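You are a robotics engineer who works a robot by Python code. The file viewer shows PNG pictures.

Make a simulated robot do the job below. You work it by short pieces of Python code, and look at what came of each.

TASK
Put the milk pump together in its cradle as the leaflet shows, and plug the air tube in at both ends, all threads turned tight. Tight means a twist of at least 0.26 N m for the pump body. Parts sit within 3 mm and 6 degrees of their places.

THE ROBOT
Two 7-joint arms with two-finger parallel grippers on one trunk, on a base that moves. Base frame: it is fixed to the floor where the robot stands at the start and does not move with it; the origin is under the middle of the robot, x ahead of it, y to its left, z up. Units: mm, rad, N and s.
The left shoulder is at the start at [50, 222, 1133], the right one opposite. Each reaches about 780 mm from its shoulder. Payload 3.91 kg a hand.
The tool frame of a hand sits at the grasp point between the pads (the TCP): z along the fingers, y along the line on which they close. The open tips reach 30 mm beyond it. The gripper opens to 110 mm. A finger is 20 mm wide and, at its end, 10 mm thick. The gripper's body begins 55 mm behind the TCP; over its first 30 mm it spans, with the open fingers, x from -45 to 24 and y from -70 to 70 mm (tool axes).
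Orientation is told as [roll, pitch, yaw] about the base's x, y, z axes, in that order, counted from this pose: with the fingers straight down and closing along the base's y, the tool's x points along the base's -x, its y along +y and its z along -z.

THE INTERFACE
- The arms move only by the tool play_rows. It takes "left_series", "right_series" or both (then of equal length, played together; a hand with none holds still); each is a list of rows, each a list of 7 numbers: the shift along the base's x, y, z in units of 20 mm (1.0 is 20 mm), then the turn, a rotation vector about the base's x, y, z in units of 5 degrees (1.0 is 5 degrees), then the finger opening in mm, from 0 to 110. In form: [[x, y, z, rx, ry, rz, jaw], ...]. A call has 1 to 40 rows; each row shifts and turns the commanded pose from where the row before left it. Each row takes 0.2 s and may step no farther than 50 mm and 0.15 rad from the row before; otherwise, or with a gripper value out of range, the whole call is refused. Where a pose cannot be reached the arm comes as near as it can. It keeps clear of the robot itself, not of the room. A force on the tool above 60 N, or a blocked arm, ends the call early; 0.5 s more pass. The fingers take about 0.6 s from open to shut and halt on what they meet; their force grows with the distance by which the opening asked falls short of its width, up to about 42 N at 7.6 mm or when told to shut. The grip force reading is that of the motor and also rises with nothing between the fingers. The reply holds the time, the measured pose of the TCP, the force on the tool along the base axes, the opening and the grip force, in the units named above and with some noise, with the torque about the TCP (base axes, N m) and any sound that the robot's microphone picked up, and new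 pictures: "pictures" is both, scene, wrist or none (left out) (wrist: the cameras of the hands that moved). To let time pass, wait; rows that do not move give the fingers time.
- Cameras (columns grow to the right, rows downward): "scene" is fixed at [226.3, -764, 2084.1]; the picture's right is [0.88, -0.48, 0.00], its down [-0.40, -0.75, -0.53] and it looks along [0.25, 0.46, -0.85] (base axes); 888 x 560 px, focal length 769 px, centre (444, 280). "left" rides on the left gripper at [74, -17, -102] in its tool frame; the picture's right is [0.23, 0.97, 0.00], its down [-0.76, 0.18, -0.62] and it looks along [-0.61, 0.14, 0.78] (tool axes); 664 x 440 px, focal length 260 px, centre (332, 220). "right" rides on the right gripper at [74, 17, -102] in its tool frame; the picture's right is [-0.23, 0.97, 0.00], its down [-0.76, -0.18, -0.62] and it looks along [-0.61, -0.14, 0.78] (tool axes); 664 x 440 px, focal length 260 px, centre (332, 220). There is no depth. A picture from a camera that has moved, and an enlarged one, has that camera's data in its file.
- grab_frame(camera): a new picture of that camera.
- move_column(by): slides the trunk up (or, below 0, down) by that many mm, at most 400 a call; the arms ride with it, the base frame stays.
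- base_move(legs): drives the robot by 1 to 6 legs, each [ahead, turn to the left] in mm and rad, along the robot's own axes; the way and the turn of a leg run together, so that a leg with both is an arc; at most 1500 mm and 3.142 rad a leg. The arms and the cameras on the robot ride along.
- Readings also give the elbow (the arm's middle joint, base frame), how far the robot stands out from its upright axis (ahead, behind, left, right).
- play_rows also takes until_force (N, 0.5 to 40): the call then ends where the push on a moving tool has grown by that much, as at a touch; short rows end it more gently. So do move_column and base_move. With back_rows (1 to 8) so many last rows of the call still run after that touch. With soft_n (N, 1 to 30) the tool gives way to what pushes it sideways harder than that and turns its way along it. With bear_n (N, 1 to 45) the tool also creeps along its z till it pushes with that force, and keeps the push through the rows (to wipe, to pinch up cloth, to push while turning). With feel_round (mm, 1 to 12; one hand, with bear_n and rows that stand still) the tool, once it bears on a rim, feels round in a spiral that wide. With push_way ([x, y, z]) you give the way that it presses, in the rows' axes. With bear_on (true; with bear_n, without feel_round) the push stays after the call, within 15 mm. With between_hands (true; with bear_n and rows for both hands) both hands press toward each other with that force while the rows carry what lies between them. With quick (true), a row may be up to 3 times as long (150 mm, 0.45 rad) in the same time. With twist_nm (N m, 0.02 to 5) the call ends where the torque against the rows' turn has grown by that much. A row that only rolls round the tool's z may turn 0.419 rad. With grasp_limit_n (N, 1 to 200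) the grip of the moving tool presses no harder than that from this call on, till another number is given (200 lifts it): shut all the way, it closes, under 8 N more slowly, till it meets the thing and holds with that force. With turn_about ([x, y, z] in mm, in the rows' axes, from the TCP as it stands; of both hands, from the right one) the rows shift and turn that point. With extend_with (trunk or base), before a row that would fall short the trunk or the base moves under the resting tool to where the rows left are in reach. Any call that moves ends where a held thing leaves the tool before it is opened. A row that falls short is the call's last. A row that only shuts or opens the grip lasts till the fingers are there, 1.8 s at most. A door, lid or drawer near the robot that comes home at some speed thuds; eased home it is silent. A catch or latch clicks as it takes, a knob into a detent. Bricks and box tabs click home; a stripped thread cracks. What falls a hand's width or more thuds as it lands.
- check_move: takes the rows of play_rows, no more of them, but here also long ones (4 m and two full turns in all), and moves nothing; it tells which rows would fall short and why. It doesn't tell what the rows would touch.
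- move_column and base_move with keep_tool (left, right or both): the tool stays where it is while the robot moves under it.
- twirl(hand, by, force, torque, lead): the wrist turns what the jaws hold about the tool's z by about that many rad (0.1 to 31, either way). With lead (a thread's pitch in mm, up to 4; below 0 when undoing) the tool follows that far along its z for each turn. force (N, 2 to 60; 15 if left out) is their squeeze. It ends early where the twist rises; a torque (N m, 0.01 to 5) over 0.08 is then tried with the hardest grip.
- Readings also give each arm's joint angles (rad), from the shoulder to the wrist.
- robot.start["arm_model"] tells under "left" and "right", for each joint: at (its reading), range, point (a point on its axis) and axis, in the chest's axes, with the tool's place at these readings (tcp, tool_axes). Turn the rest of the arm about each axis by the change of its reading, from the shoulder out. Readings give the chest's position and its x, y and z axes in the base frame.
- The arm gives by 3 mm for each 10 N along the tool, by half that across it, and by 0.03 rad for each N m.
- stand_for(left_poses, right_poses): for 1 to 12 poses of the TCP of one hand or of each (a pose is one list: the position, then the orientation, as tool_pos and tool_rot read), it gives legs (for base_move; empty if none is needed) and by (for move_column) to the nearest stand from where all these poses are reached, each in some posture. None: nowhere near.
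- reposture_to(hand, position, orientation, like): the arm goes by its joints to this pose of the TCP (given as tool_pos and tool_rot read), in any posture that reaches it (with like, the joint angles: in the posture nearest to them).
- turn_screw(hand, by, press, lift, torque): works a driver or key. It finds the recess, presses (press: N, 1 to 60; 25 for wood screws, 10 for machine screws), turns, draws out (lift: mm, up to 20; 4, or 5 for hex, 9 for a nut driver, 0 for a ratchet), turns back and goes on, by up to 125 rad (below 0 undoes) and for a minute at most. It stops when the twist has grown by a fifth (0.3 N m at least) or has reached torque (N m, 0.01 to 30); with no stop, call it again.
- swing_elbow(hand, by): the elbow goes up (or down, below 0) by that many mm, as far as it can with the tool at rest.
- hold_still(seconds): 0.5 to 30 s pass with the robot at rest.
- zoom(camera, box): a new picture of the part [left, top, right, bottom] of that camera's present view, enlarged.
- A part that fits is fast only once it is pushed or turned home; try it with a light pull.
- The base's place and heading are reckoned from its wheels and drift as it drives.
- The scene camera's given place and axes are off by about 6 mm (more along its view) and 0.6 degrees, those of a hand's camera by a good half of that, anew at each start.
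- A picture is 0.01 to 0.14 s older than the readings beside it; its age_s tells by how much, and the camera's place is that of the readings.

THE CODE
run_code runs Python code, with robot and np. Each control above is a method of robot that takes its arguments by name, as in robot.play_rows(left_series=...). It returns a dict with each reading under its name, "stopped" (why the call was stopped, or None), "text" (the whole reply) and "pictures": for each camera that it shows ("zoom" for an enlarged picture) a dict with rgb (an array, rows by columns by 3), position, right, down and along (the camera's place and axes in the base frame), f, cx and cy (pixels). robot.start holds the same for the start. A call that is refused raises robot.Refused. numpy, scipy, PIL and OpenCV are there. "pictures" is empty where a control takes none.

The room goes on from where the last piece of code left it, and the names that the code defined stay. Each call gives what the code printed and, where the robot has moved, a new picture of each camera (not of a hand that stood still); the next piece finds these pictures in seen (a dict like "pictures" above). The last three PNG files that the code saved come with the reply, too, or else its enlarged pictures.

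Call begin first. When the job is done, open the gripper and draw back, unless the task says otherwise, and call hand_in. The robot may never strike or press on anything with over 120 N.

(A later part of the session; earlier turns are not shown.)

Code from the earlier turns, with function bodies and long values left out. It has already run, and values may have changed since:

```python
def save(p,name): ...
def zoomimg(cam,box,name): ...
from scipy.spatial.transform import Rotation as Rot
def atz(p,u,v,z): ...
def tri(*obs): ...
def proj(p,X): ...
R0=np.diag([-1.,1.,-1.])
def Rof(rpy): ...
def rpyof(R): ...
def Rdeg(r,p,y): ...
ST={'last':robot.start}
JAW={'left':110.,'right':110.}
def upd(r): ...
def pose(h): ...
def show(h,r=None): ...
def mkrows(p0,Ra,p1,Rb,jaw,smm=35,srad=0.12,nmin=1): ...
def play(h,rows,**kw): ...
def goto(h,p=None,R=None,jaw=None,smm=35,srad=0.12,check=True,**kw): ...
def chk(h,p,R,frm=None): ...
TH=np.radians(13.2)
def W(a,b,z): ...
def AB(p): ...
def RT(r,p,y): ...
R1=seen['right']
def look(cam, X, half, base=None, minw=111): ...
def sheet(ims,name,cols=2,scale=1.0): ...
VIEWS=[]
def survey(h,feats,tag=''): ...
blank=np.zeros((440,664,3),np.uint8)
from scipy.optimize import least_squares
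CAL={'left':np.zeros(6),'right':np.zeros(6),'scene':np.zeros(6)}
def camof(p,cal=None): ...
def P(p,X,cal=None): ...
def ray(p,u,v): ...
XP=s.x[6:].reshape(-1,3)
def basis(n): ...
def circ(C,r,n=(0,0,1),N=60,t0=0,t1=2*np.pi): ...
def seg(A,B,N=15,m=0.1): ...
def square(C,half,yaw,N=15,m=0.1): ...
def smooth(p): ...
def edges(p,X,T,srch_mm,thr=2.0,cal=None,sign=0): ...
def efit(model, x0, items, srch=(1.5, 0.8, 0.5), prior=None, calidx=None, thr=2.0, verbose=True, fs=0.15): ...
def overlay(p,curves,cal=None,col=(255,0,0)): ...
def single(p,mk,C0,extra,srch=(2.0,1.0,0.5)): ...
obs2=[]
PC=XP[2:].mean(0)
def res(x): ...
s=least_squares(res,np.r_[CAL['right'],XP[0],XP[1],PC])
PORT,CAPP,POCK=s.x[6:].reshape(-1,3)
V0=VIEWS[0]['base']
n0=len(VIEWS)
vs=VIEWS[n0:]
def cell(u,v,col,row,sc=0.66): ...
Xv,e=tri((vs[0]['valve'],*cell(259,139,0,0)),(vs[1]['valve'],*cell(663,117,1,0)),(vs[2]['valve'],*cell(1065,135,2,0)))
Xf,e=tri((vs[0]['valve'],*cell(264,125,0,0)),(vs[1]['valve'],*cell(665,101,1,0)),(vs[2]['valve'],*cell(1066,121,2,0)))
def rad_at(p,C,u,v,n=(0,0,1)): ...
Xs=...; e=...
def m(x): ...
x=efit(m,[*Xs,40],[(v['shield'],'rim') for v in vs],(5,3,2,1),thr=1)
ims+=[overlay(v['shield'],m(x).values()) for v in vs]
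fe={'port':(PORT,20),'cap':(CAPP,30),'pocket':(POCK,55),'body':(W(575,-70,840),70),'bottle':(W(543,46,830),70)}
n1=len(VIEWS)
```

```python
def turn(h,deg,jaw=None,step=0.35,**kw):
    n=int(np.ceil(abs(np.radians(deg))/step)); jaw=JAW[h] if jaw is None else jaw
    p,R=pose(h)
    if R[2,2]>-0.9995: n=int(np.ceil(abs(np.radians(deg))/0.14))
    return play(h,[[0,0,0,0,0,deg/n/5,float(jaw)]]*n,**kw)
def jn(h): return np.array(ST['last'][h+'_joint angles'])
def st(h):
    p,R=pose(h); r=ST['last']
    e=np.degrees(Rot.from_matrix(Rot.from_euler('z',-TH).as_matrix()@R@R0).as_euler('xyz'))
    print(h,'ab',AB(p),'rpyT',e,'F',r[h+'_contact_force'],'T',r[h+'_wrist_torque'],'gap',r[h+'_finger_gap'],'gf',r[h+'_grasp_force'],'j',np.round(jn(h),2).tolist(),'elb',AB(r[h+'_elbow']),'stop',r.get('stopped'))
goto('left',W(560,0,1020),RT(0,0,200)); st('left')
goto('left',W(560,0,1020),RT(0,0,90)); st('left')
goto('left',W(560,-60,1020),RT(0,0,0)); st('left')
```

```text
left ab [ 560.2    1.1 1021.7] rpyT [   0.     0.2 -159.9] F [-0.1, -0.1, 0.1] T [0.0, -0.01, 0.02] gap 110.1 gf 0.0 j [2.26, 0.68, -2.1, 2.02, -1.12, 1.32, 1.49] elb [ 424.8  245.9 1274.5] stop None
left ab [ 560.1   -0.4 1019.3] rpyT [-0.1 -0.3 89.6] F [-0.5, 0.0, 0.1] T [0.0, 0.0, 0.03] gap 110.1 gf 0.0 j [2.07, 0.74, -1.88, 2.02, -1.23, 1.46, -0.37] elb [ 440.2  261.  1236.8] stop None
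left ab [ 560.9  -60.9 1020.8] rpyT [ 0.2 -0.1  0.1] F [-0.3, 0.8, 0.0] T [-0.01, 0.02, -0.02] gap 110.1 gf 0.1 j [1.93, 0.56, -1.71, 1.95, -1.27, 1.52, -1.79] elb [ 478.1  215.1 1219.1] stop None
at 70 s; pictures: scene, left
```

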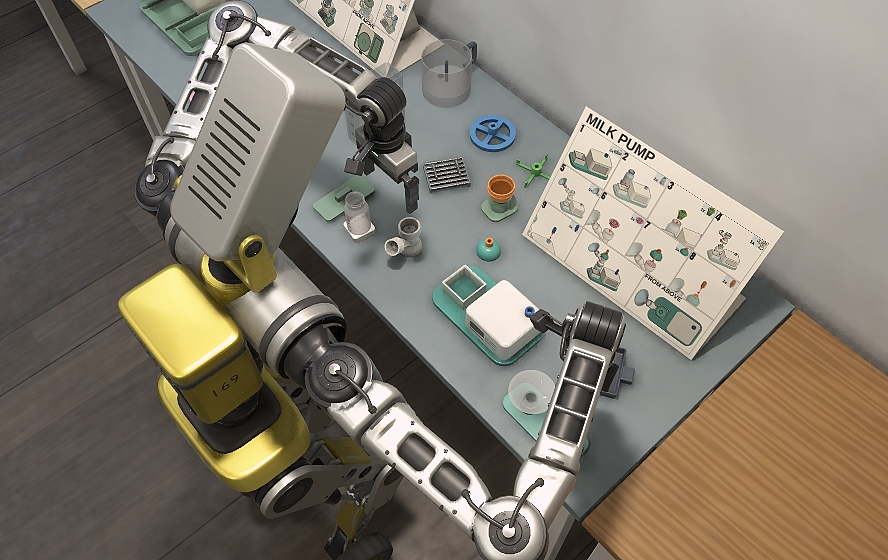

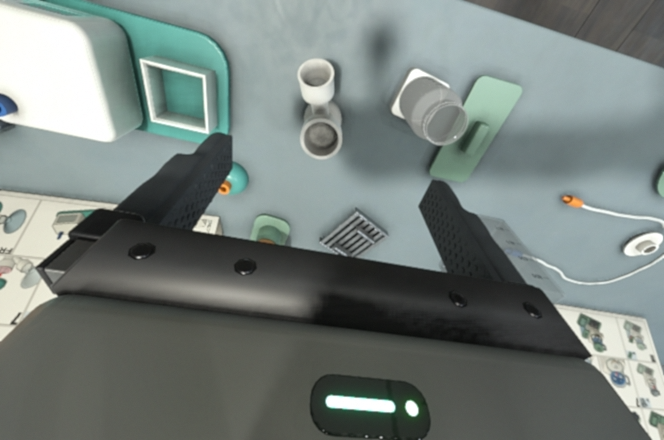

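```python
fe={'port':(PORT,20),'cap':(CAPP,30),'pocket':(POCK,55),'body':(W(575,-70,840),70)}
n2=len(VIEWS)
for (a,b,z,rr) in [(600,-200,985,(0,0,0)),(600,-200,985,(-15,0,-45)),(610,-220,985,(0,-15,60)),(630,-200,985,(0,10,130)),(630,-170,985,(10,15,70)),(570,-180,970,(-10,-25,0))]:
    r=goto('left',W(a,b,z),RT(*rr)); st('left')
    survey('left',fe)
sheet([v['base'] for v in VIEWS[n2:]],'z1.png',3,0.66)
ims=[]
for v in VIEWS[n2:]:
    ims+=[overlay(v['port'],[circ(PORT,9)]) if 'port' in v else blank, overlay(v['cap'],[circ(CAPP,8)]) if 'cap' in v else blank, overlay(v['pocket'],[square(POCK,30.6,TH-0.007)]) if 'pocket' in v else blank]
sheet(ims,'z2.png',3,0.5)
```

```text
left ab [ 600.4 -200.   984.2] rpyT [0.3 0.1 0.3] F [-0.3, -0.6, 0.0] T [0.01, -0.01, 0.01] gap 110.1 gf 0.0 j [1.82, 0.08, -1.73, 1.48, -1.3, 1.47, -1.77] elb [ 523.8   73.5 1201.9] stop None
left ab [ 599.8 -198.9  985.2] rpyT [-15.4   0.  -45.2] F [-0.2, 0.3, -0.2] T [0.01, -0.01, 0.01] gap 110.1 gf 0.1 j [1.67, 0.17, -1.58, 1.43, -1.24, 1.47, -2.68] elb [ 529.7  107.  1160.5] stop None
left ab [ 609.8 -219.9  985. ] rpyT [ -0.1 -14.9  60.3] F [0.5, -0.8, 0.6] T [0.01, 0.01, -0.02] gap 110.1 gf 0.1 j [1.93, -0.14, -1.87, 1.32, -1.3, 1.53, -0.71] elb [ 505.4    9.5 1226.7] stop None
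left ab [ 629.9 -198.5  985.3] rpyT [  0.1   9.9 130.4] F [1.1, 0.2, -1.2] T [0.01, 0.01, 0.03] gap 110.1 gf 0.1 j [1.94, 0.12, -1.89, 1.52, -1.25, 1.17, 0.44] elb [ 514.3   92.  1232.3] stop None
left ab [ 630.7 -170.4  984.7] rpyT [10.1 14.8 69.6] F [-0.4, 0.2, 0.3] T [0.01, -0.03, 0.0] gap 110.1 gf 0.0 j [1.72, 0.18, -1.68, 1.28, -1.09, 1.5, -0.88] elb [ 526.3  105.4 1175. ] stop None
left ab [ 569.5 -180.4  970.8] rpyT [-10.  -24.9  -0.3] F [-0.6, 0.4, -0.1] T [0.02, 0.02, -0.02] gap 110.1 gf 0.1 j [1.91, 0.25, -1.84, 2.05, -1.84, 1.18, -1.3] elb [ 510.1  130.2 1221.5] stop None
at 88 s; pictures: scene, left, z1.png, z2.png
```

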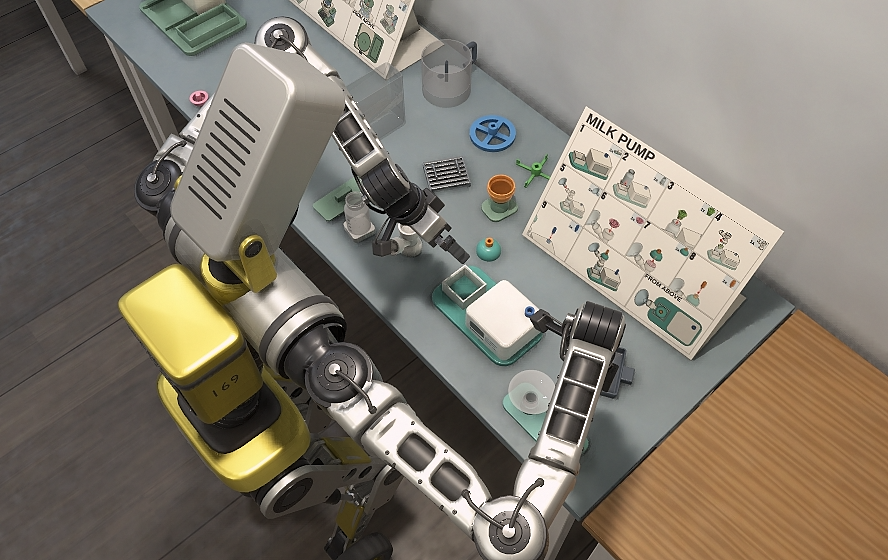

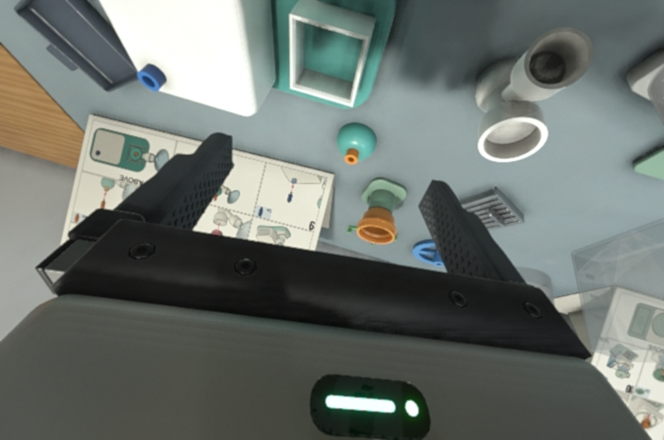

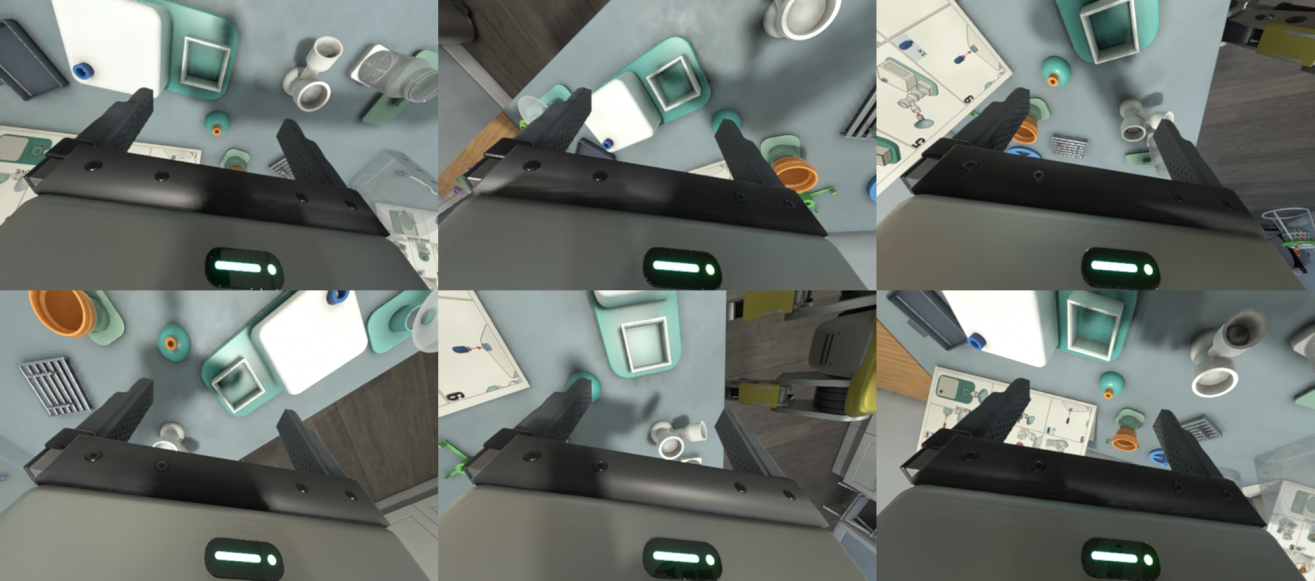

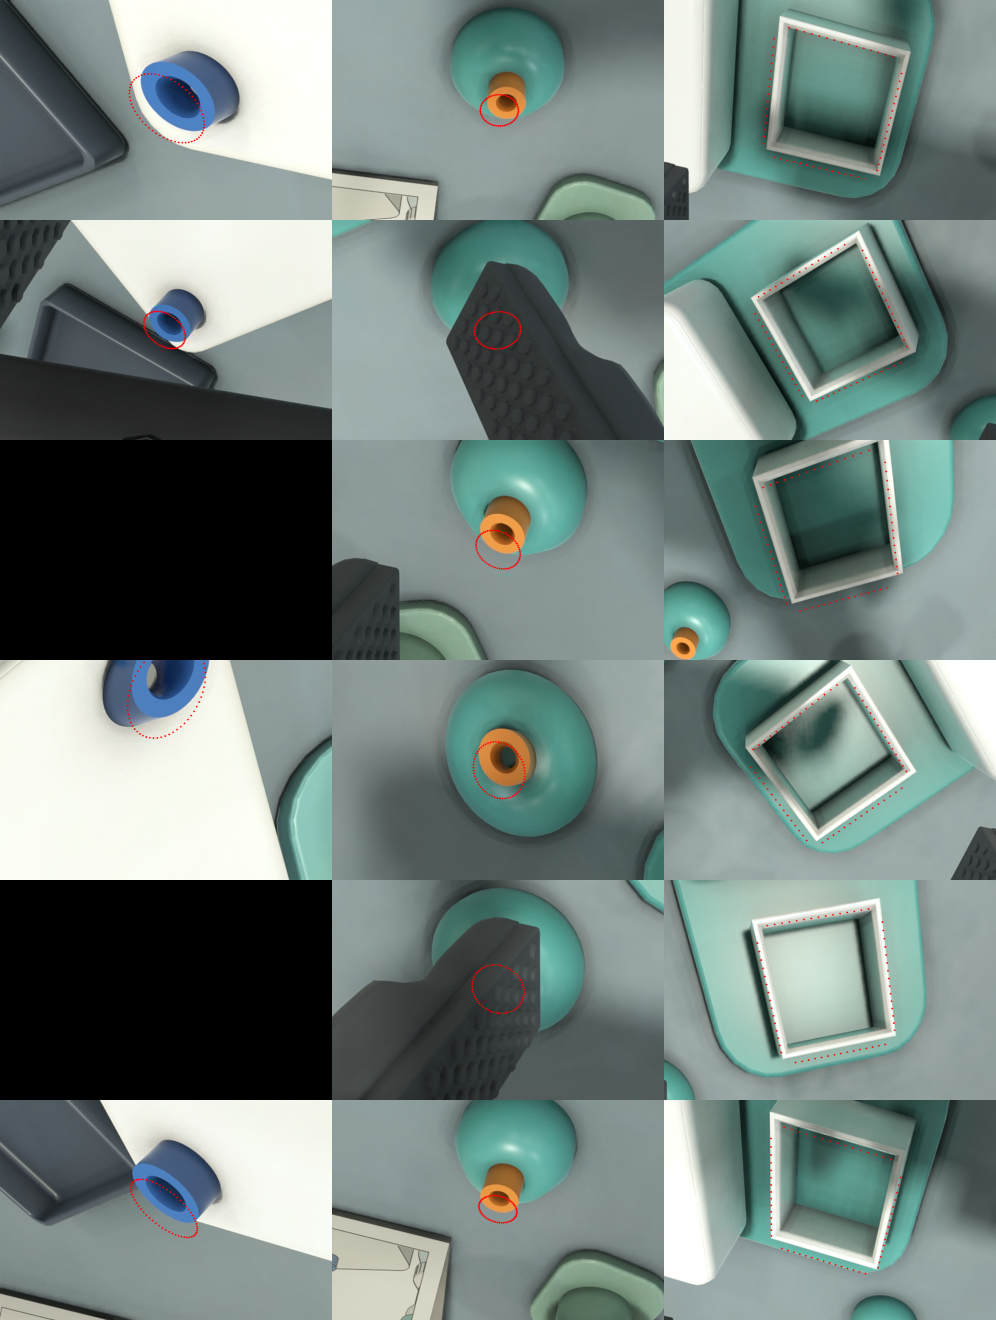

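```python
vl=VIEWS[n2:]
o0=[(vl[0]['port'],PORT,(178,96)),(vl[1]['port'],PORT,(169,104)),(vl[5]['port'],PORT,(166,93)),(vl[0]['cap'],CAPP,(175,102)),(vl[2]['cap'],CAPP,(171,94)),(vl[3]['cap'],CAPP,(172,97)),(vl[5]['cap'],CAPP,(167,98))]
s=least_squares(lambda c:np.concatenate([(P(p,X,c)[0]-2*np.array(uv))/p['f']*260 for p,X,uv in o0]+[c[:3]/3*.5,c[3:]/6*.5]),np.zeros(6)); print(s.x,s.fun); CAL['left']=s.x
ims=[];obsL=[]
for i in [0,1,5,3]:
    p=vl[i]['port'];C,ex,M=single(p,lambda C,e:{'o':circ(C,9),'i':circ(C,5.4)},PORT,[],(1.5,1.0,0.8,0.4)); obsL.append((p,0,P(p,C)[0],n2+i)); ims.append(overlay(p,M.values()))
for i in [0,2,3,5]:
    p=vl[i]['cap'];C,ex,M=single(p,lambda C,e:{'o':circ(C,8),'i':circ(C,4.4)},CAPP,[],(1.5,1,0.8,0.4)); obsL.append((p,1,P(p,C)[0],n2+i)); ims.append(overlay(p,M.values()))
for i in range(6):
    p=vl[i]['pocket'];C,ex,M=single(p,lambda C,e:{'o':square(C,e[0],TH+e[1]/100)},POCK,[30.6,-0.7],(1.5,1,0.8,0.4)); print(i,ex); ims.append(overlay(p,M.values())); obsL.append((p,2,P(p,C)[0],n2+i))
# body top ring
va=VIEWS[n1:n2]
Xb,e=tri((va[0]['body'],339,279),(va[1]['body'],271,154),(va[2]['body'],319,155),(va[3]['body'],386,260));print(AB(Xb),e,rad_at(va[3]['body'],Xb,316,260),rad_at(va[3]['body'],Xb,329,260))
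for i in [n1,n1+1,n1+2,n1+3,n2,n2+4,n2+5]:
    p=VIEWS[i]['body'];C,ex,M=single(p,lambda C,e:{'o':circ(C,e[0]),'i':circ(C,e[1])},Xb,[23.5,19],(2,1.5,1,0.8,0.4)); print(i,ex); ims.append(overlay(p,M.values())); obsL.append((p,3,P(p,C)[0],i))
sheet(ims,'z1.png',4,0.5)
OBS=obs2+obsL
vid=sorted(set(o[3] for o in OBS))
def res(x):
    X=x[12:24].reshape(-1,3); nz=x[24:].reshape(-1,6)
    return np.concatenate([(P(p,X[k],(x[:6] if p['cam']=='right' else x[6:12])+nz[vid.index(i)])[0]-uv)/p['f']*260/0.12 for p,k,uv,i in OBS]+[x[:3]/3,x[3:6]/6,x[6:9]/3,x[9:12]/6,(nz[:,:3]/0.4).ravel(),(nz[:,3:]/1.5).ravel()])
s=least_squares(res,np.r_[CAL['right'],CAL['left'],PORT,CAPP,POCK,Xb,np.zeros(6*len(vid))]); print('rms',np.sqrt(np.mean(s.fun**2)),s.x[:6],s.x[6:12]); 
sd=np.sqrt(np.diag(np.linalg.inv(s.jac.T@s.jac)));print(sd[:24])
for X in s.x[12:24].reshape(-1,3): print(AB(X))
print(s.x[24:].reshape(-1,6))
```

```text
[-2.5  3.6  0.2 -2.7  1.   2.8] [-1.7 -0.4  0.3 -1.4  1.2  0.8 -0.9 -0.7  0.   1.4  0.2 -0.   1.2  0.1 -0.4  0.6  0.  -0.2  0.1  0.2]
0 [31.  -0.5]
1 [30.9 -0.3]
2 [31.  -0.4]
3 [30.8 -0.2]
4 [30.7 -0.4]
5 [30.4 -0.1]
[594.5 -65.9 853.3] [1.2, 1.3, 1.6, 1.7] 23.552234210577044 19.451205453586716
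11 [22.3 18.6]
12 [23.7 20.5]
13 [24.2 20.6]
14 [23.9 20.6]
15 [24.5 17.1]
19 [23.5 18.2]
20 [21.4 20.7]
rms 0.9330890579908838 [-0.8  1.2  0.6  0.1 -0.4  5.3] [-3.6  4.7  0.4  2.4  4.4  7.3]
[0.5 0.5 0.6 1.7 1.9 1.5 0.5 0.6 0.5 1.8 1.9 1.3 0.3 0.4 0.6 0.3 0.2 0.7 0.2 0.2 0.6 0.2 0.2 0.6]
[ 628.  -367.2  867.6]
[ 708.8 -179.   817.2]
[ 598.8 -221.9  823.4]
[594.3 -66.  854.3]
[[-0.1  0.4 -0.1 -1.2 -0.2 -0.6]
 [-0.1  0.  -0.   0.9  0.8 -1.6]
 [-0.4 -0.3  0.1  1.2 -2.5  0.9]
 [ 0.3 -0.   0.1 -0.1  1.4  1.2]
 [-0.1 -0.2 -0.   0.9 -0.4 -0.1]
 [ 0.1  0.5 -0.1 -2.   1.   0.5]
 [ 0.   0.2  0.1 -0.8  0.2 -0.4]
 [ 0.3 -0.4 -0.   1.1 -0.3  0.5]
 [ 0.1  0.2  0.1 -0.7  0.5 -0. ]
 [ 0.1  0.   0.  -0.2  0.4  0.2]
 [ 0.2  0.2  0.  -0.6  0.6  0.4]
 [-0.1  0.1  0.  -0.5 -0.5 -0.1]
 [-0.6  0.5 -0.5  3.4 -1.   1.4]
 [ 0.3 -0.6 -0.8  2.5  0.5  0. ]
 [ 0.   0.7  0.1 -2.8 -0.8  0.1]
 [ 0.1  0.   0.3  0.4 -0.6  0.3]
 [-0.1 -0.  -0.2  0.2 -0.2 -0.1]
 [-0.1 -1.1  1.  -1.6  1.4 -1.8]]
at 88 s; pictures: z1.png
```

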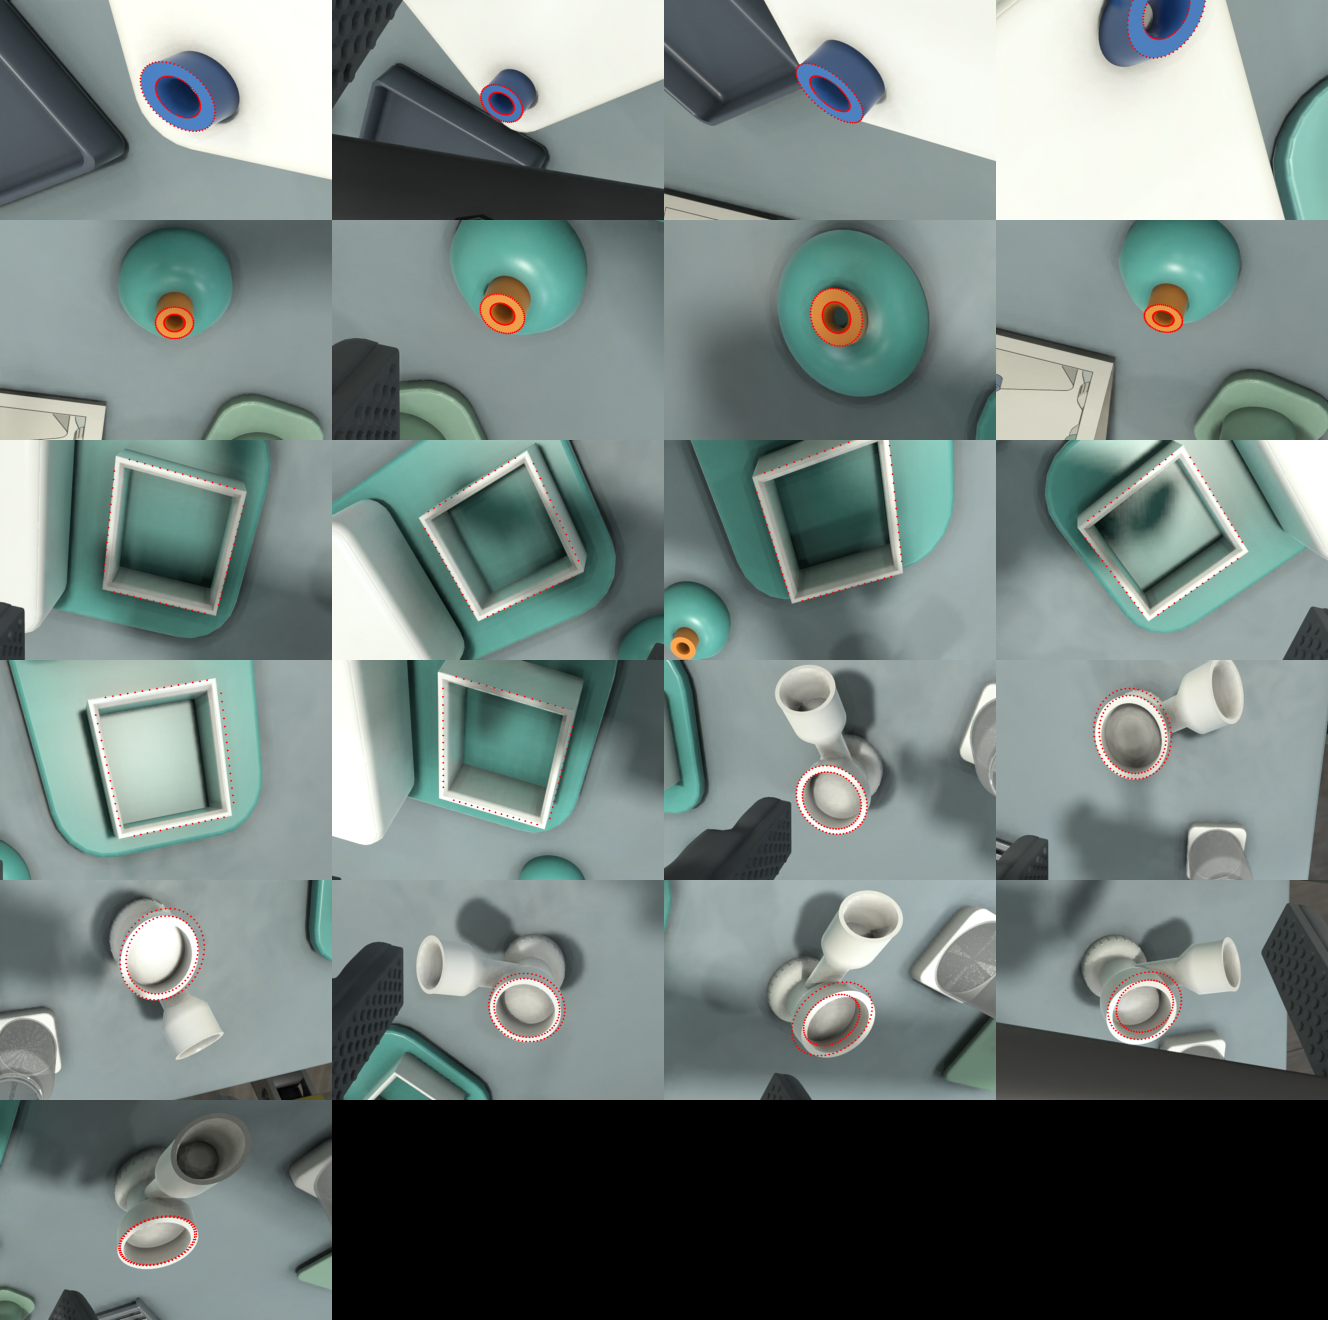

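```python
CAL['right']=s.x[:6].copy();CAL['left']=s.x[6:12].copy(); PORT,CAPP,POCK,Xb=s.x[12:24].reshape(-1,3)
def single(p,mk,C0,extra,srch=(2.0,1.0,0.5),signs={}):
    o,Rc=camof(p); e1,e2,_=basis(C0-o)
    def model(x): return mk(C0+x[0]*e1+x[1]*e2,x[2:])
    x=efit(model,np.r_[0,0,extra],[(p,k,signs.get(k,0)) for k in model(np.r_[0,0,extra])],srch,verbose=False,fs=0.3)
    return C0+x[0]*e1+x[1]*e2,x[2:],model(x)
obsL=[o for o in obsL if o[1]<2]; ims=[]
for i in range(6):
    p=vl[i]['pocket'];C,ex,M=single(p,lambda C,e:{'o':square(C,30.7,TH-0.006)},POCK,[],(2.5,1.5,1,0.8),{'o':-1}); ims.append(overlay(p,M.values())); obsL.append((p,2,P(p,C)[0],n2+i))
for i in [n1,n1+1,n1+2,n1+3,n2,n2+4,n2+5]:
    p=VIEWS[i]['body'];C,ex,M=single(p,lambda C,e:{'o':circ(C,e[0]),'i':circ(C,e[1])},Xb,[23,18.7],(3,2.5,1.5,1,0.8),{'o':1,'i':-1}); print(i,ex); ims.append(overlay(p,M.values())); obsL.append((p,3,P(p,C)[0],i))
sheet(ims,'z1.png',4,0.5)
OBS=obs2+obsL
vid=sorted(set(o[3] for o in OBS))
s=least_squares(res,np.r_[CAL['right'],CAL['left'],PORT,CAPP,POCK,Xb,np.zeros(6*len(vid))]); print('rms',np.sqrt(np.mean(s.fun**2)),s.x[:6],s.x[6:12]); 
for X in s.x[12:24].reshape(-1,3): print(AB(X))
print(s.x[24:].reshape(-1,6))
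CAL['right']=s.x[:6].copy();CAL['left']=s.x[6:12].copy(); PORT,CAPP,POCK,Xb=s.x[12:24].reshape(-1,3)
```

```text
11 [22.2 18.5]
12 [22.2 18.5]
13 [22.5 18.7]
14 [22.3 18.5]
15 [22.7 17.3]
19 [22.4 18.6]
20 [22.4 18.7]
rms 1.8385615238381052 [-1.2  2.3  0.4  2.9  1.6  2.7] [-1.4  6.4  0.8  9.9  0.9  2.3]
[ 628.3 -367.3  868.1]
[ 709.  -178.5  816.8]
[ 598.7 -222.1  823.8]
[594.2 -65.4 855.7]
[[-0.1  0.3  0.1 -1.3 -0.4 -0.6]
 [-0.2 -0.  -0.1  0.7  0.2 -1. ]
 [-0.5 -0.2 -0.2  1.2 -2.1  0.1]
 [ 0.4  0.1 -0.1  0.3  1.7  1. ]
 [ 0.  -0.2 -0.   0.6  0.1  0. ]
 [ 0.2  0.3 -0.  -1.6  0.9  0.6]
 [-0.1  0.1  0.2 -0.8 -0.2 -0.8]
 [ 0.3 -0.5  0.2  1.2 -0.2  0.9]
 [-0.1  0.4  0.1 -1.7 -0.1 -0.5]
 [ 0.3 -0.3 -0.2  1.4  0.7  0.6]
 [ 0.3 -0.1 -0.1  0.6  1.1  0.4]
 [-0.  -0.3 -0.1  1.4 -0.2  0.1]
 [-1.7  2.1 -1.9  4.   1.5  8.2]
 [-0.2 -0.3 -0.7  1.2 -1.5 -0.9]
 [-0.4  0.8  0.4 -3.6 -0.7 -1.4]
 [-0.3  0.3 -0.2 -0.8 -0.8 -1.2]
 [ 0.7 -0.9  1.9  2.6  2.7 -1. ]
 [ 1.4 -1.5  0.9 -4.4 -2.6 -4.1]]
at 88 s; pictures: z1.png
```

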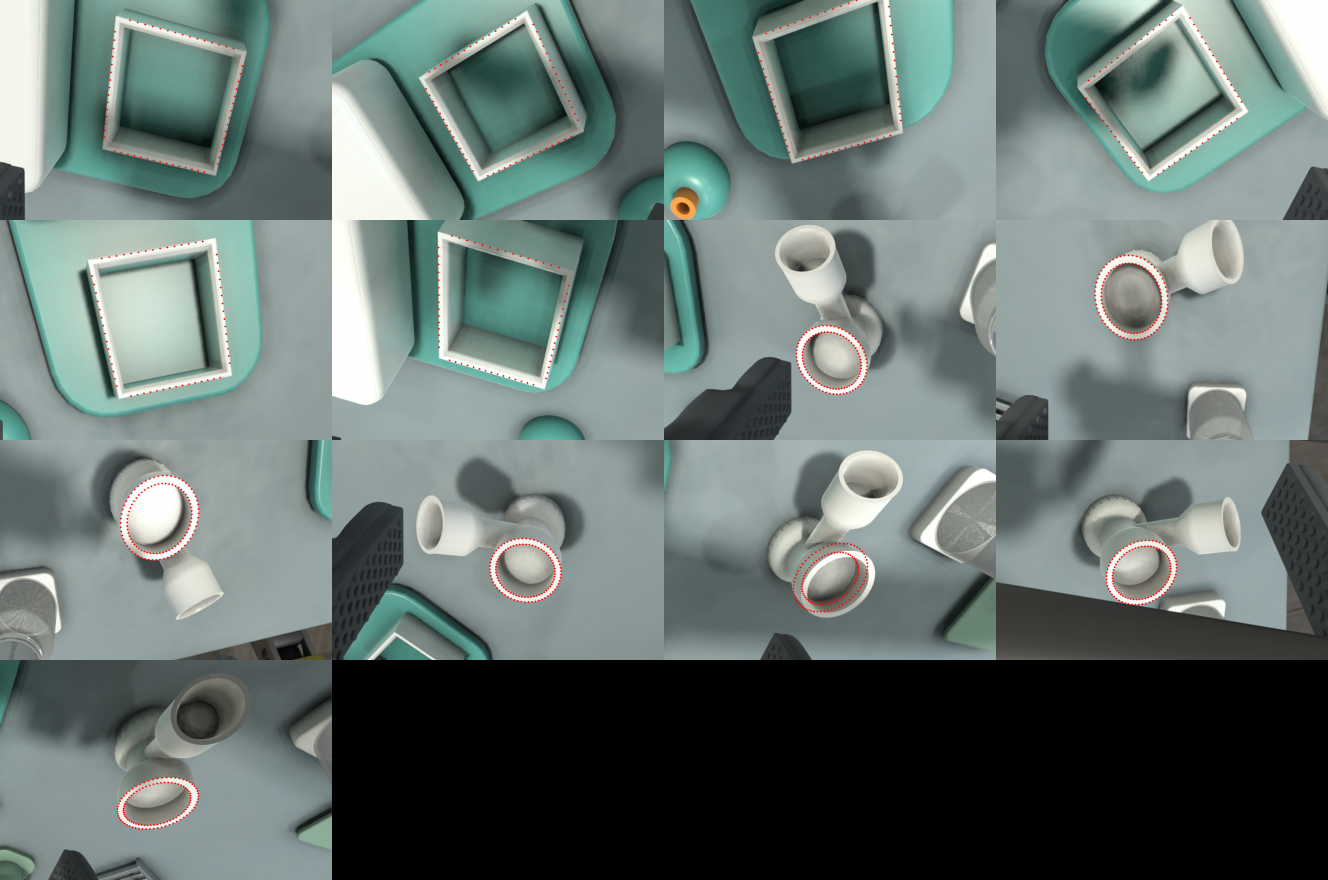

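```python
OBS=[o for o in OBS if not(o[1]==3 and o[3]==n2)]
s=least_squares(res,np.r_[CAL['right'],CAL['left'],PORT,CAPP,POCK,Xb,np.zeros(6*len(vid))]); print('rms',np.sqrt(np.mean(s.fun**2)),s.x[:6],s.x[6:12]); 
for X in s.x[12:24].reshape(-1,3): print(AB(X))
print(s.x[24:].reshape(-1,6))
CAL['right']=s.x[:6].copy();CAL['left']=s.x[6:12].copy(); PORT,CAPP,POCK,Xb=s.x[12:24].reshape(-1,3)
# side socket
Xk,e=tri((va[0]['body'],283,60),(va[1]['body'],1120-664,60),(va[2]['body'],400,772-440),(va[3]['body'],861-664,609-440),(VIEWS[n2+4]['body'],2*(1231-996),2*(524-440)));print('socket',AB(Xk),e)
def dirv(az,tilt): return np.array([np.cos(az)*np.sin(tilt),np.sin(az)*np.sin(tilt),np.cos(tilt)])
az0=np.arctan2(*(Xk-Xb)[[1,0]]); print(np.degrees(az0-TH),np.linalg.norm((Xk-Xb)[:2]))
def m(x):
    n=dirv(x[3]/100,x[4]/100); return {'o':circ(x[:3],x[5],n),'i':circ(x[:3],x[6],n)}
ps=[VIEWS[i]['body'] for i in [n1,n1+1,n1+2,n1+3,n2,n2+4,n2+5]]
x=efit(m,[*Xk,az0*100,85,18,15],[(p,'o',1) for p in ps]+[(p,'i',-1) for p in ps],(2.5,2,1.5,1,0.8),fs=0.3); print(AB(x[:3]),np.degrees(x[3]/100-TH),np.degrees(x[4]/100),x[5:]); SOCK0=x.copy()
sheet([overlay(p,m(x).values()) for p in ps],'z1.png',3,0.66)
# bottle
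Xt,e=tri((va[0]['bottle'],349,255),(va[1]['bottle'],1015-664,285),(va[2]['bottle'],327,730-440),(va[3]['bottle'],998-664,585-440));print('bottle top',AB(Xt),e,rad_at(va[3]['bottle'],Xt,925-664,595-440))
Xq,e=tri((va[0]['bottle'],311,173),(va[1]['bottle'],988-664,150),(va[2]['bottle'],358,595-440));print('bottle foot',AB(Xq),e)
def m(x): return {'t':circ(x[:3],x[3]),'sq':square([x[0],x[1],x[4]],x[5],TH+x[6]/100,m=0.12),'f':circ([x[0],x[1],x[4]],x[7])}
pb=[v['bottle'] for v in va]
x=efit(m,[*Xt,19,Xq[2],26,-12,24],[(p,'t') for p in pb]+[(p,'sq',-1) for p in pb]+[(p,'f',-1) for p in pb],(2.5,2,1.5,1,0.8),fs=0.3); print(AB(x[:3]),x[3:]); BOT=x.copy()
sheet([overlay(p,m(x).values()) for p in pb],'z2.png',2)
```

```text
rms 0.6065872417255477 [-1.2  1.6  2.   2.6  3.   0.5] [-0.8  4.7  1.9  5.6 -0.4 -1.2]
[ 628.7 -366.8  867.6]
[ 708.4 -178.8  816.6]
[ 598.8 -222.4  823.5]
[594.3 -64.7 856.3]
[[-0.1  0.4  0.1 -1.4 -0.3 -0.6]
 [-0.1  0.1  0.   0.6  0.3 -1.2]
 [-0.5 -0.3 -0.1  1.1 -2.4  0.2]
 [ 0.4  0.1 -0.  -0.   1.6  0.9]
 [ 0.1 -0.4 -0.1  1.3  0.4  0. ]
 [-0.1  0.4 -0.1 -1.7  0.2  0.2]
 [ 0.   0.3  0.2 -1.2  0.4 -0.7]
 [ 0.3 -0.5 -0.   1.4 -0.   1.2]
 [-0.   0.6  0.2 -2.4  0.2 -0.6]
 [ 0.1 -0.1 -0.1  0.4  0.4  0.3]
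 [ 0.3 -0.  -0.1  0.2  0.9  0.4]
 [ 0.1 -0.3 -0.   1.2  0.4  0.2]
 [-0.9 -0.4  0.1  1.2 -3.1 -0.6]
 [-0.2 -0.3 -0.3  1.3 -1.  -0.4]
 [-0.3  0.5  0.5 -2.4 -0.3 -0.8]
 [-0.1  0.4 -0.2 -0.6 -0.2 -0.5]
 [ 0.6 -0.4 -0.2  1.5  2.2  0.8]
 [ 0.5  0.2  0.  -0.   0.7  1.1]]
socket [536.1 -82.2 855.7] [1.6, 1.7, 0.7, 0.4, 0.9]
-163.25244463763028 60.869037036409914
efit n/med mm [(25, 0.58), (38, 0.35), (49, 0.38), (50, 0.51), (19, 0.66), (47, 0.59), (17, 0.65), (49, 0.29), (57, 0.32), (60, 0.13), (60, 0.32), (41, 0.33), (38, 0.66), (38, 0.39)]
[536.4 -82.1 857.3] -163.54725996365084 52.46079811529646 [16.6 13.5]
bottle top [543.5  41.4 882.8] [1.1, 0.4, 0.7, 0.7] 19.413738142583753
bottle foot [542.4  43.  787.6] [0.5, 0.7, 0.2]
efit n/med mm [(60, 0.31), (59, 0.39), (60, 0.34), (59, 0.25), (54, 0.53), (58, 0.24), (57, 0.32), (52, 0.69), (34, 0.47), (55, 0.23), (59, 0.32), (47, 0.27)]
[543.6  41.2 883.6] [ 18.4 794.2  25.6 -14.6  24.3]
at 88 s; pictures: z1.png, z2.png
```

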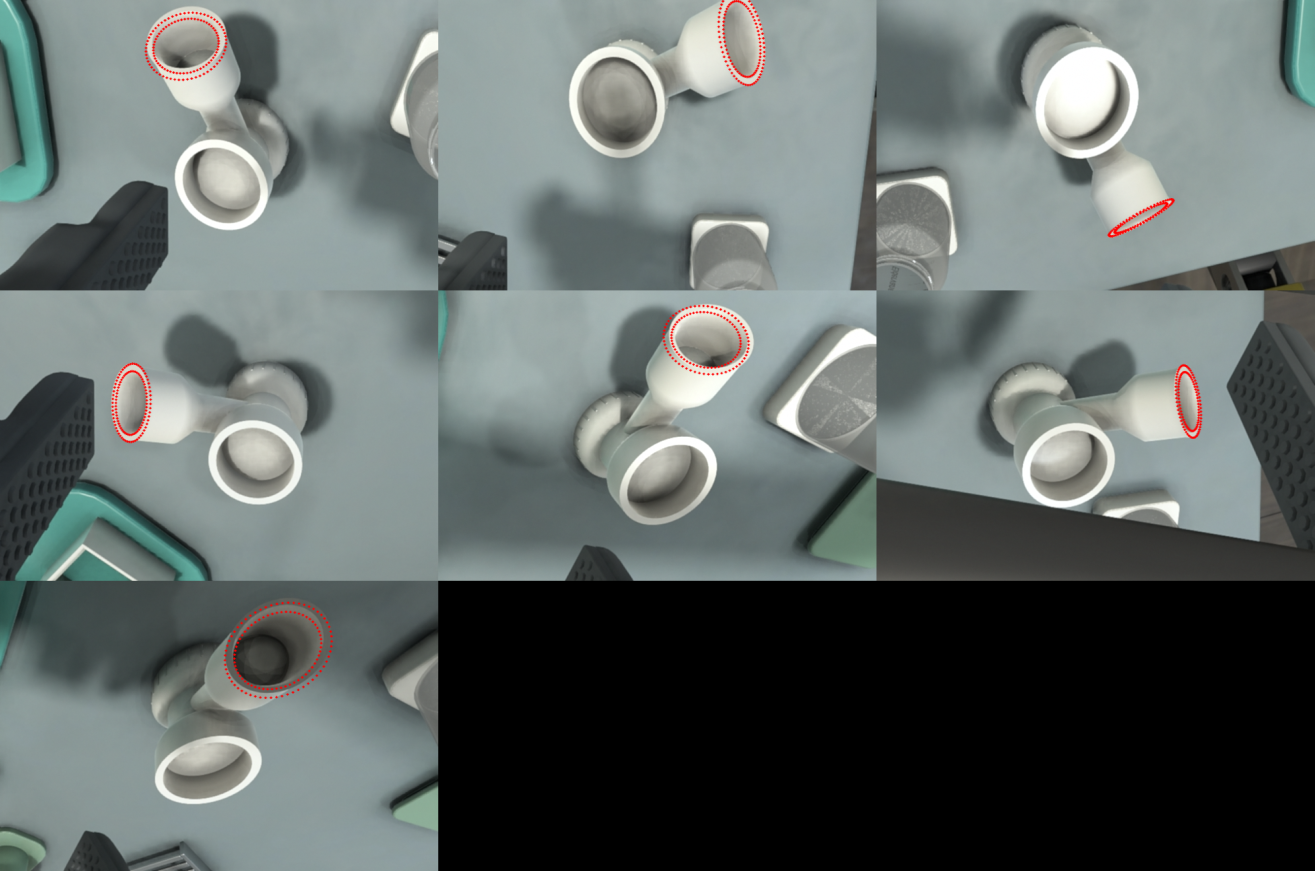

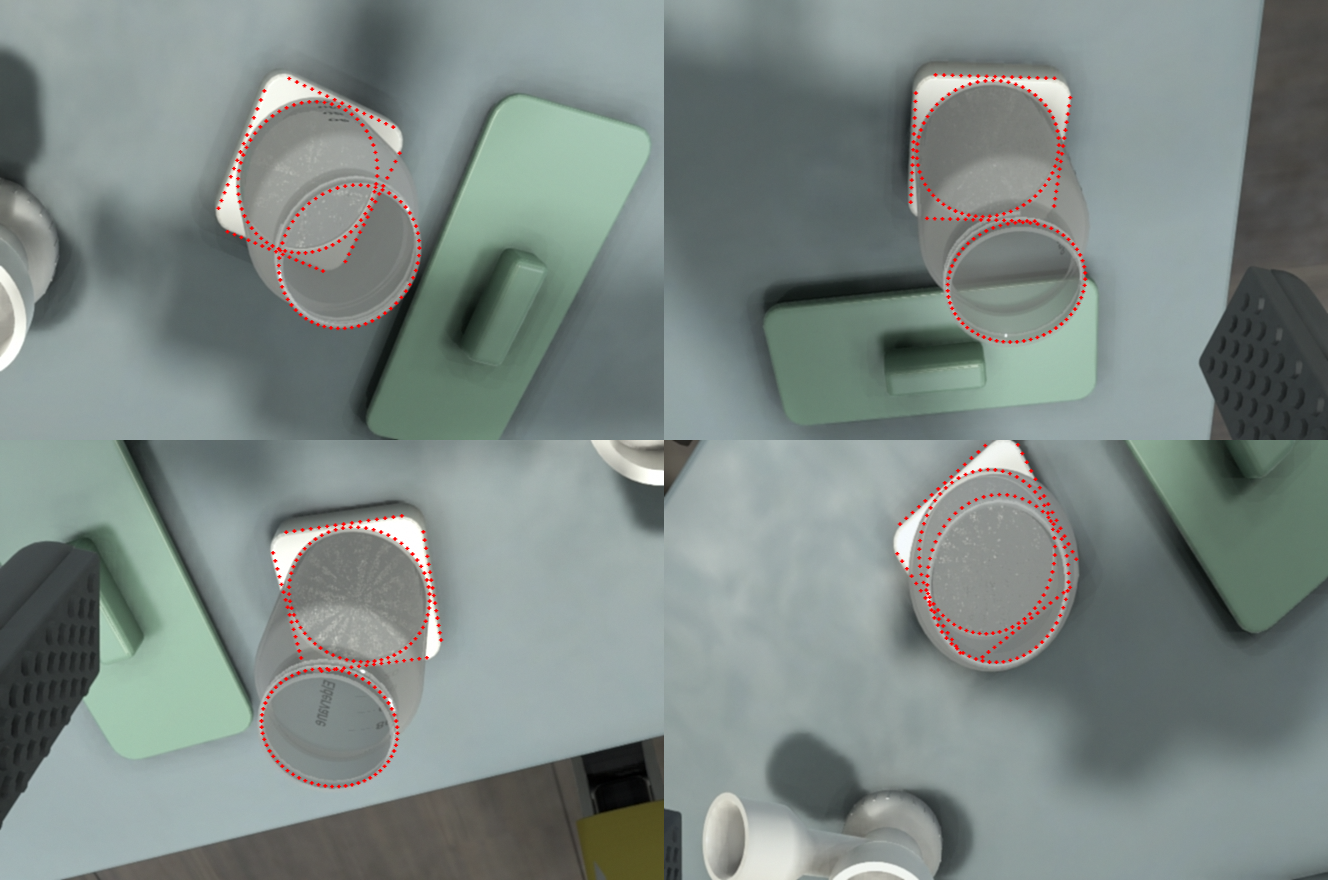

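```python
goto('left',W(560,-60,1000),RT(0,0,30))
BY=np.degrees(BOT[6]/100)
goto('left',np.r_[BOT[:2],950],RT(0,0,90+BY)); st('left')
for i in range(4):
    play('left',[[0,0,0,0,0,0,110.]]); st('left')
for i in range(3):
    play('left',[[0,0,0.25,0,0,0,110.]]); st('left')
    play('left',[[0,0,-0.25,0,0,0,110.]]); st('left')
```

```text
left ab [543.8  41.1 949.1] rpyT [ 0.3  0.  81.3] F [-0.1, 0.1, -0.3] T [0.02, -0.02, 0.0] gap 110.1 gf 0.2 j [1.95, 0.91, -1.97, 2.15, -1.43, 1.37, -0.54] elb [ 417.9  295.1 1198.7] stop None
left ab [543.9  41.1 949.2] rpyT [ 0.3  0.  81.3] F [0.0, -0.3, -0.3] T [0.0, 0.0, -0.02] gap 110.1 gf 0.1 j [1.95, 0.9, -1.97, 2.15, -1.42, 1.37, -0.54] elb [ 423.7  296.  1196.7] stop None
left ab [543.9  41.  949.4] rpyT [ 0.3  0.  81.3] F [-0.5, 0.2, -0.2] T [0.02, 0.02, 0.0] gap 110.1 gf 0.1 j [1.95, 0.9, -1.97, 2.15, -1.42, 1.37, -0.54] elb [ 423.7  296.  1196.7] stop None
left ab [544.   41.  949.4] rpyT [ 0.5  0.1 81.2] F [0.0, 0.5, -0.3] T [0.0, -0.03, -0.02] gap 110.1 gf 0.2 j [1.95, 0.9, -1.97, 2.15, -1.42, 1.37, -0.54] elb [ 423.7  296.  1196.7] stop None
left ab [544.   41.  949.4] rpyT [ 0.5 -0.1 81.2] F [-0.2, -0.8, -0.3] T [0.02, 0.0, 0.0] gap 110.1 gf 0.1 j [1.95, 0.9, -1.97, 2.15, -1.42, 1.37, -0.54] elb [ 423.7  296.  1196.7] stop None
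left ab [543.5  41.9 955.2] rpyT [ 0.3  0.1 81.2] F [-0.2, 0.9, -0.6] T [-0.03, -0.02, -0.01] gap 110.1 gf 0.0 j [1.96, 0.91, -1.96, 2.15, -1.41, 1.38, -0.54] elb [ 419.1  294.1 1195.8] stop None
left ab [543.5  41.2 950.5] rpyT [ 0.5  0.  81.3] F [0.3, -0.6, -0.1] T [0.01, 0.02, -0.01] gap 110.1 gf 0.0 j [1.94, 0.9, -1.96, 2.15, -1.42, 1.37, -0.54] elb [ 420.3  295.7 1192.8] stop None
left ab [541.5  40.5 954.9] rpyT [ 0.3 -0.1 81.2] F [0.6, -0.3, 0.2] T [0.02, 0.03, 0.02] gap 110.1 gf 0.0 j [1.95, 0.91, -1.96, 2.15, -1.42, 1.38, -0.54] elb [ 422.3  295.7 1199.7] stop None
left ab [543.6  40.5 949.2] rpyT [ 0.5 -0.1 81.3] F [-0.7, 0.0, -0.4] T [0.02, 0.03, 0.0] gap 110.1 gf 0.0 j [1.94, 0.9, -1.96, 2.15, -1.43, 1.37, -0.54] elb [ 419.9  294.2 1196.8] stop None
left ab [543.3  40.5 954.5] rpyT [ 0.2  0.  81.3] F [-0.3, -0.1, -0.3] T [0.0, -0.03, -0.02] gap 110.1 gf 0.0 j [1.95, 0.91, -1.96, 2.15, -1.42, 1.38, -0.54] elb [ 417.6  297.5 1197.1] stop None
left ab [543.4  41.1 949.1] rpyT [ 0.5 -0.1 81.3] F [-0.3, -0.3, -0.7] T [-0.01, -0.01, 0.05] gap 110.1 gf 0.0 j [1.96, 0.9, -1.98, 2.15, -1.42, 1.36, -0.54] elb [ 420.1  294.9 1198.8] stop None
at 96 s; pictures: scene, left
```

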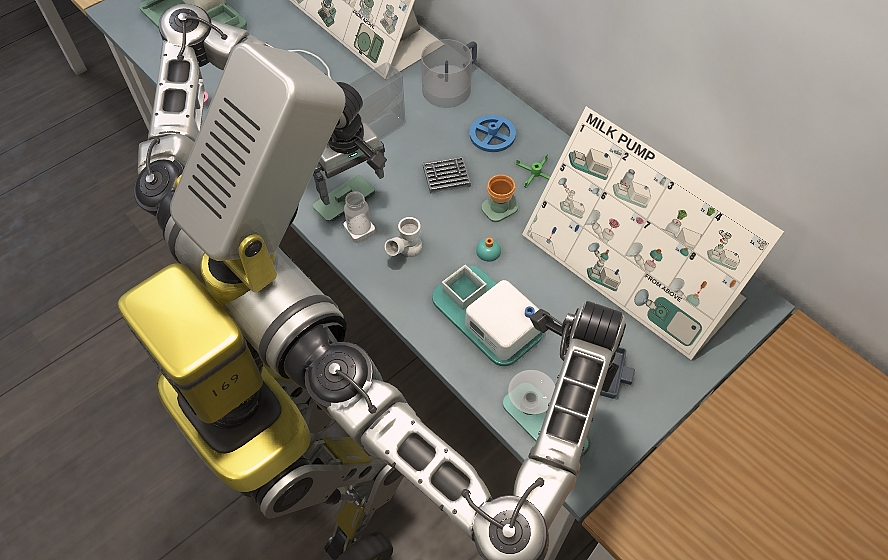

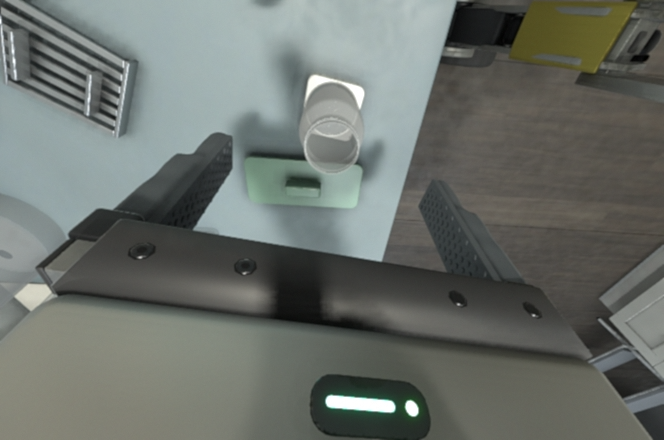

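```python
EST={h:pose(h) for h in('left','right')}
EST['left']=(W(543.4,41.0,949.6),RT(0.37,0,81.27))
def meas(h):
    r=ST['last']; return np.array(r[h+'_tool_pos'],float),Rof(r[h+'_tool_rot'])
def pose(h): return EST[h][0].copy(),EST[h][1].copy()
def resync(h=None):
    for hh in ([h] if h else ['left','right']): EST[hh]=meas(hh)
def play(h,rows,k=0.35,**kw):
    r=None
    for i in range(0,len(rows),40):
        ch=rows[i:i+40]
        r=upd(robot.play_rows(**{h+'_series':ch},**kw))
        JAW[h]=ch[-1][6]
        p,R=EST[h]; moved=False
        for w in ch:
            p=p+20*np.array(w[:3]); R=Rot.from_rotvec(np.radians(5*np.array(w[3:6]))).as_matrix()@R; moved|=bool(np.abs(w[:6]).max()>0)
        pm,Rm=meas(h); dr=Rot.from_matrix(Rm@R.T).as_rotvec()
        special=any(q in kw for q in('bear_n','soft_n','turn_about','extend_with'))
        if r['stopped'] or special or np.linalg.norm(pm-p)>3 or np.linalg.norm(dr)>0.02: EST[h]=(pm,Rm)
        elif moved: EST[h]=(p+k*(pm-p),Rot.from_rotvec(k*dr).as_matrix()@R)
        if r['stopped']: print('STOPPED:',r['stopped']); break
    snd=[l for l in r['text'].split('\n') if 'sound' in l.lower() or 'hear' in l.lower()]
    if snd: print(snd)
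    return r
# nominal mounts
MNT={}
for h in('left','right'):
    ts=[];Rs=[]
    for v in VIEWS:
        if v['h']==h:
            p,R=v['pose'];b=v['base'];ts.append(R.T@(b['position']-p));Rs.append(R.T@np.stack([b['right'],b['down'],b['along']],1))
    MNT[h]=(np.mean(ts,0),Rot.from_matrix(np.array(Rs)).mean().as_matrix()); print(h,np.round(MNT[h][0],2).tolist(),np.round(np.std(ts,0),2).tolist())
def setpose(p,h,pr=None):
    pp,R=pr or pose(h); p['position']=pp+R@MNT[h][0]; Rc=R@MNT[h][1]; p['right'],p['down'],p['along']=Rc.T; p['tool']=(pp,R); p['cam']=h; return p
def intool(p):
    q=dict(p); return setpose(q,p['cam'],(np.zeros(3),np.eye(3)))
def snap(h):
    return setpose(dict(robot.grab_frame(camera=h)['pictures'][h]),h)
def lk(h,X,half,minw=111):
    base=setpose(dict(rgb=np.zeros((440,664,3)),f=260.5,cx=332.,cy=220.),h)
    u,v=P(base,X)[0]; z=(np.array(X)-base['position'])@base['along']
    H,Wd=440,664
    hh=max(half*base['f']/z,minw/2*H/Wd); hw=min(hh*Wd/H,Wd/2);hh=min(hh,H/2)
    u=np.clip(u,hw,Wd-hw);v=np.clip(v,hh,H-hh)
    box=[int(round(u-hw)),int(round(v-hh)),int(round(u+hw)),int(round(v+hh))]
    p=dict(robot.zoom(camera=h,box=box)['pictures']['zoom']); p['box']=box
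    return setpose(p,h)
def botm(x): return {'t':circ(x[:3],x[3]),'sq':square([x[0],x[1],x[4]],x[5],TH+x[6]/100,m=0.12),'f':circ([x[0],x[1],x[4]],x[7])}
goto('left',np.r_[BOT[:2],900],RT(0,0,90+BY),jaw=80); st('left')
p1=lk('left',np.r_[BOT[:2],845],60)
goto('left',np.r_[BOT[:2],850],RT(0,0,90+BY),smm=15); st('left')
p2=lk('left',np.r_[BOT[:2],840],60)
sheet([overlay(p,botm(BOT).values()) for p in(p1,p2)],'z1.png')
```

```text
left [73.82, -17.21, -100.91] [1.1, 1.0, 0.84]
right [73.75, 16.9, -101.59] [0.68, 1.03, 0.83]
left ab [544.1  41.  899.5] rpyT [-0.   0.  81.7] F [-0.4, -0.9, -1.2] T [-0.01, -0.03, 0.02] gap 79.8 gf 0.1 j [1.84, 0.89, -2.04, 2.14, -1.57, 1.26, -0.5] elb [ 430.3  290.8 1175.2] stop None
left ab [543.6  41.2 849.9] rpyT [-0.   0.  81.7] F [-0.5, -0.4, -0.5] T [0.01, 0.0, 0.03] gap 79.8 gf 0.1 j [1.74, 0.85, -2.11, 2.1, -1.69, 1.16, -0.47] elb [ 440.   286.4 1157.4] stop None
at 98 s; pictures: scene, left, z1.png
```

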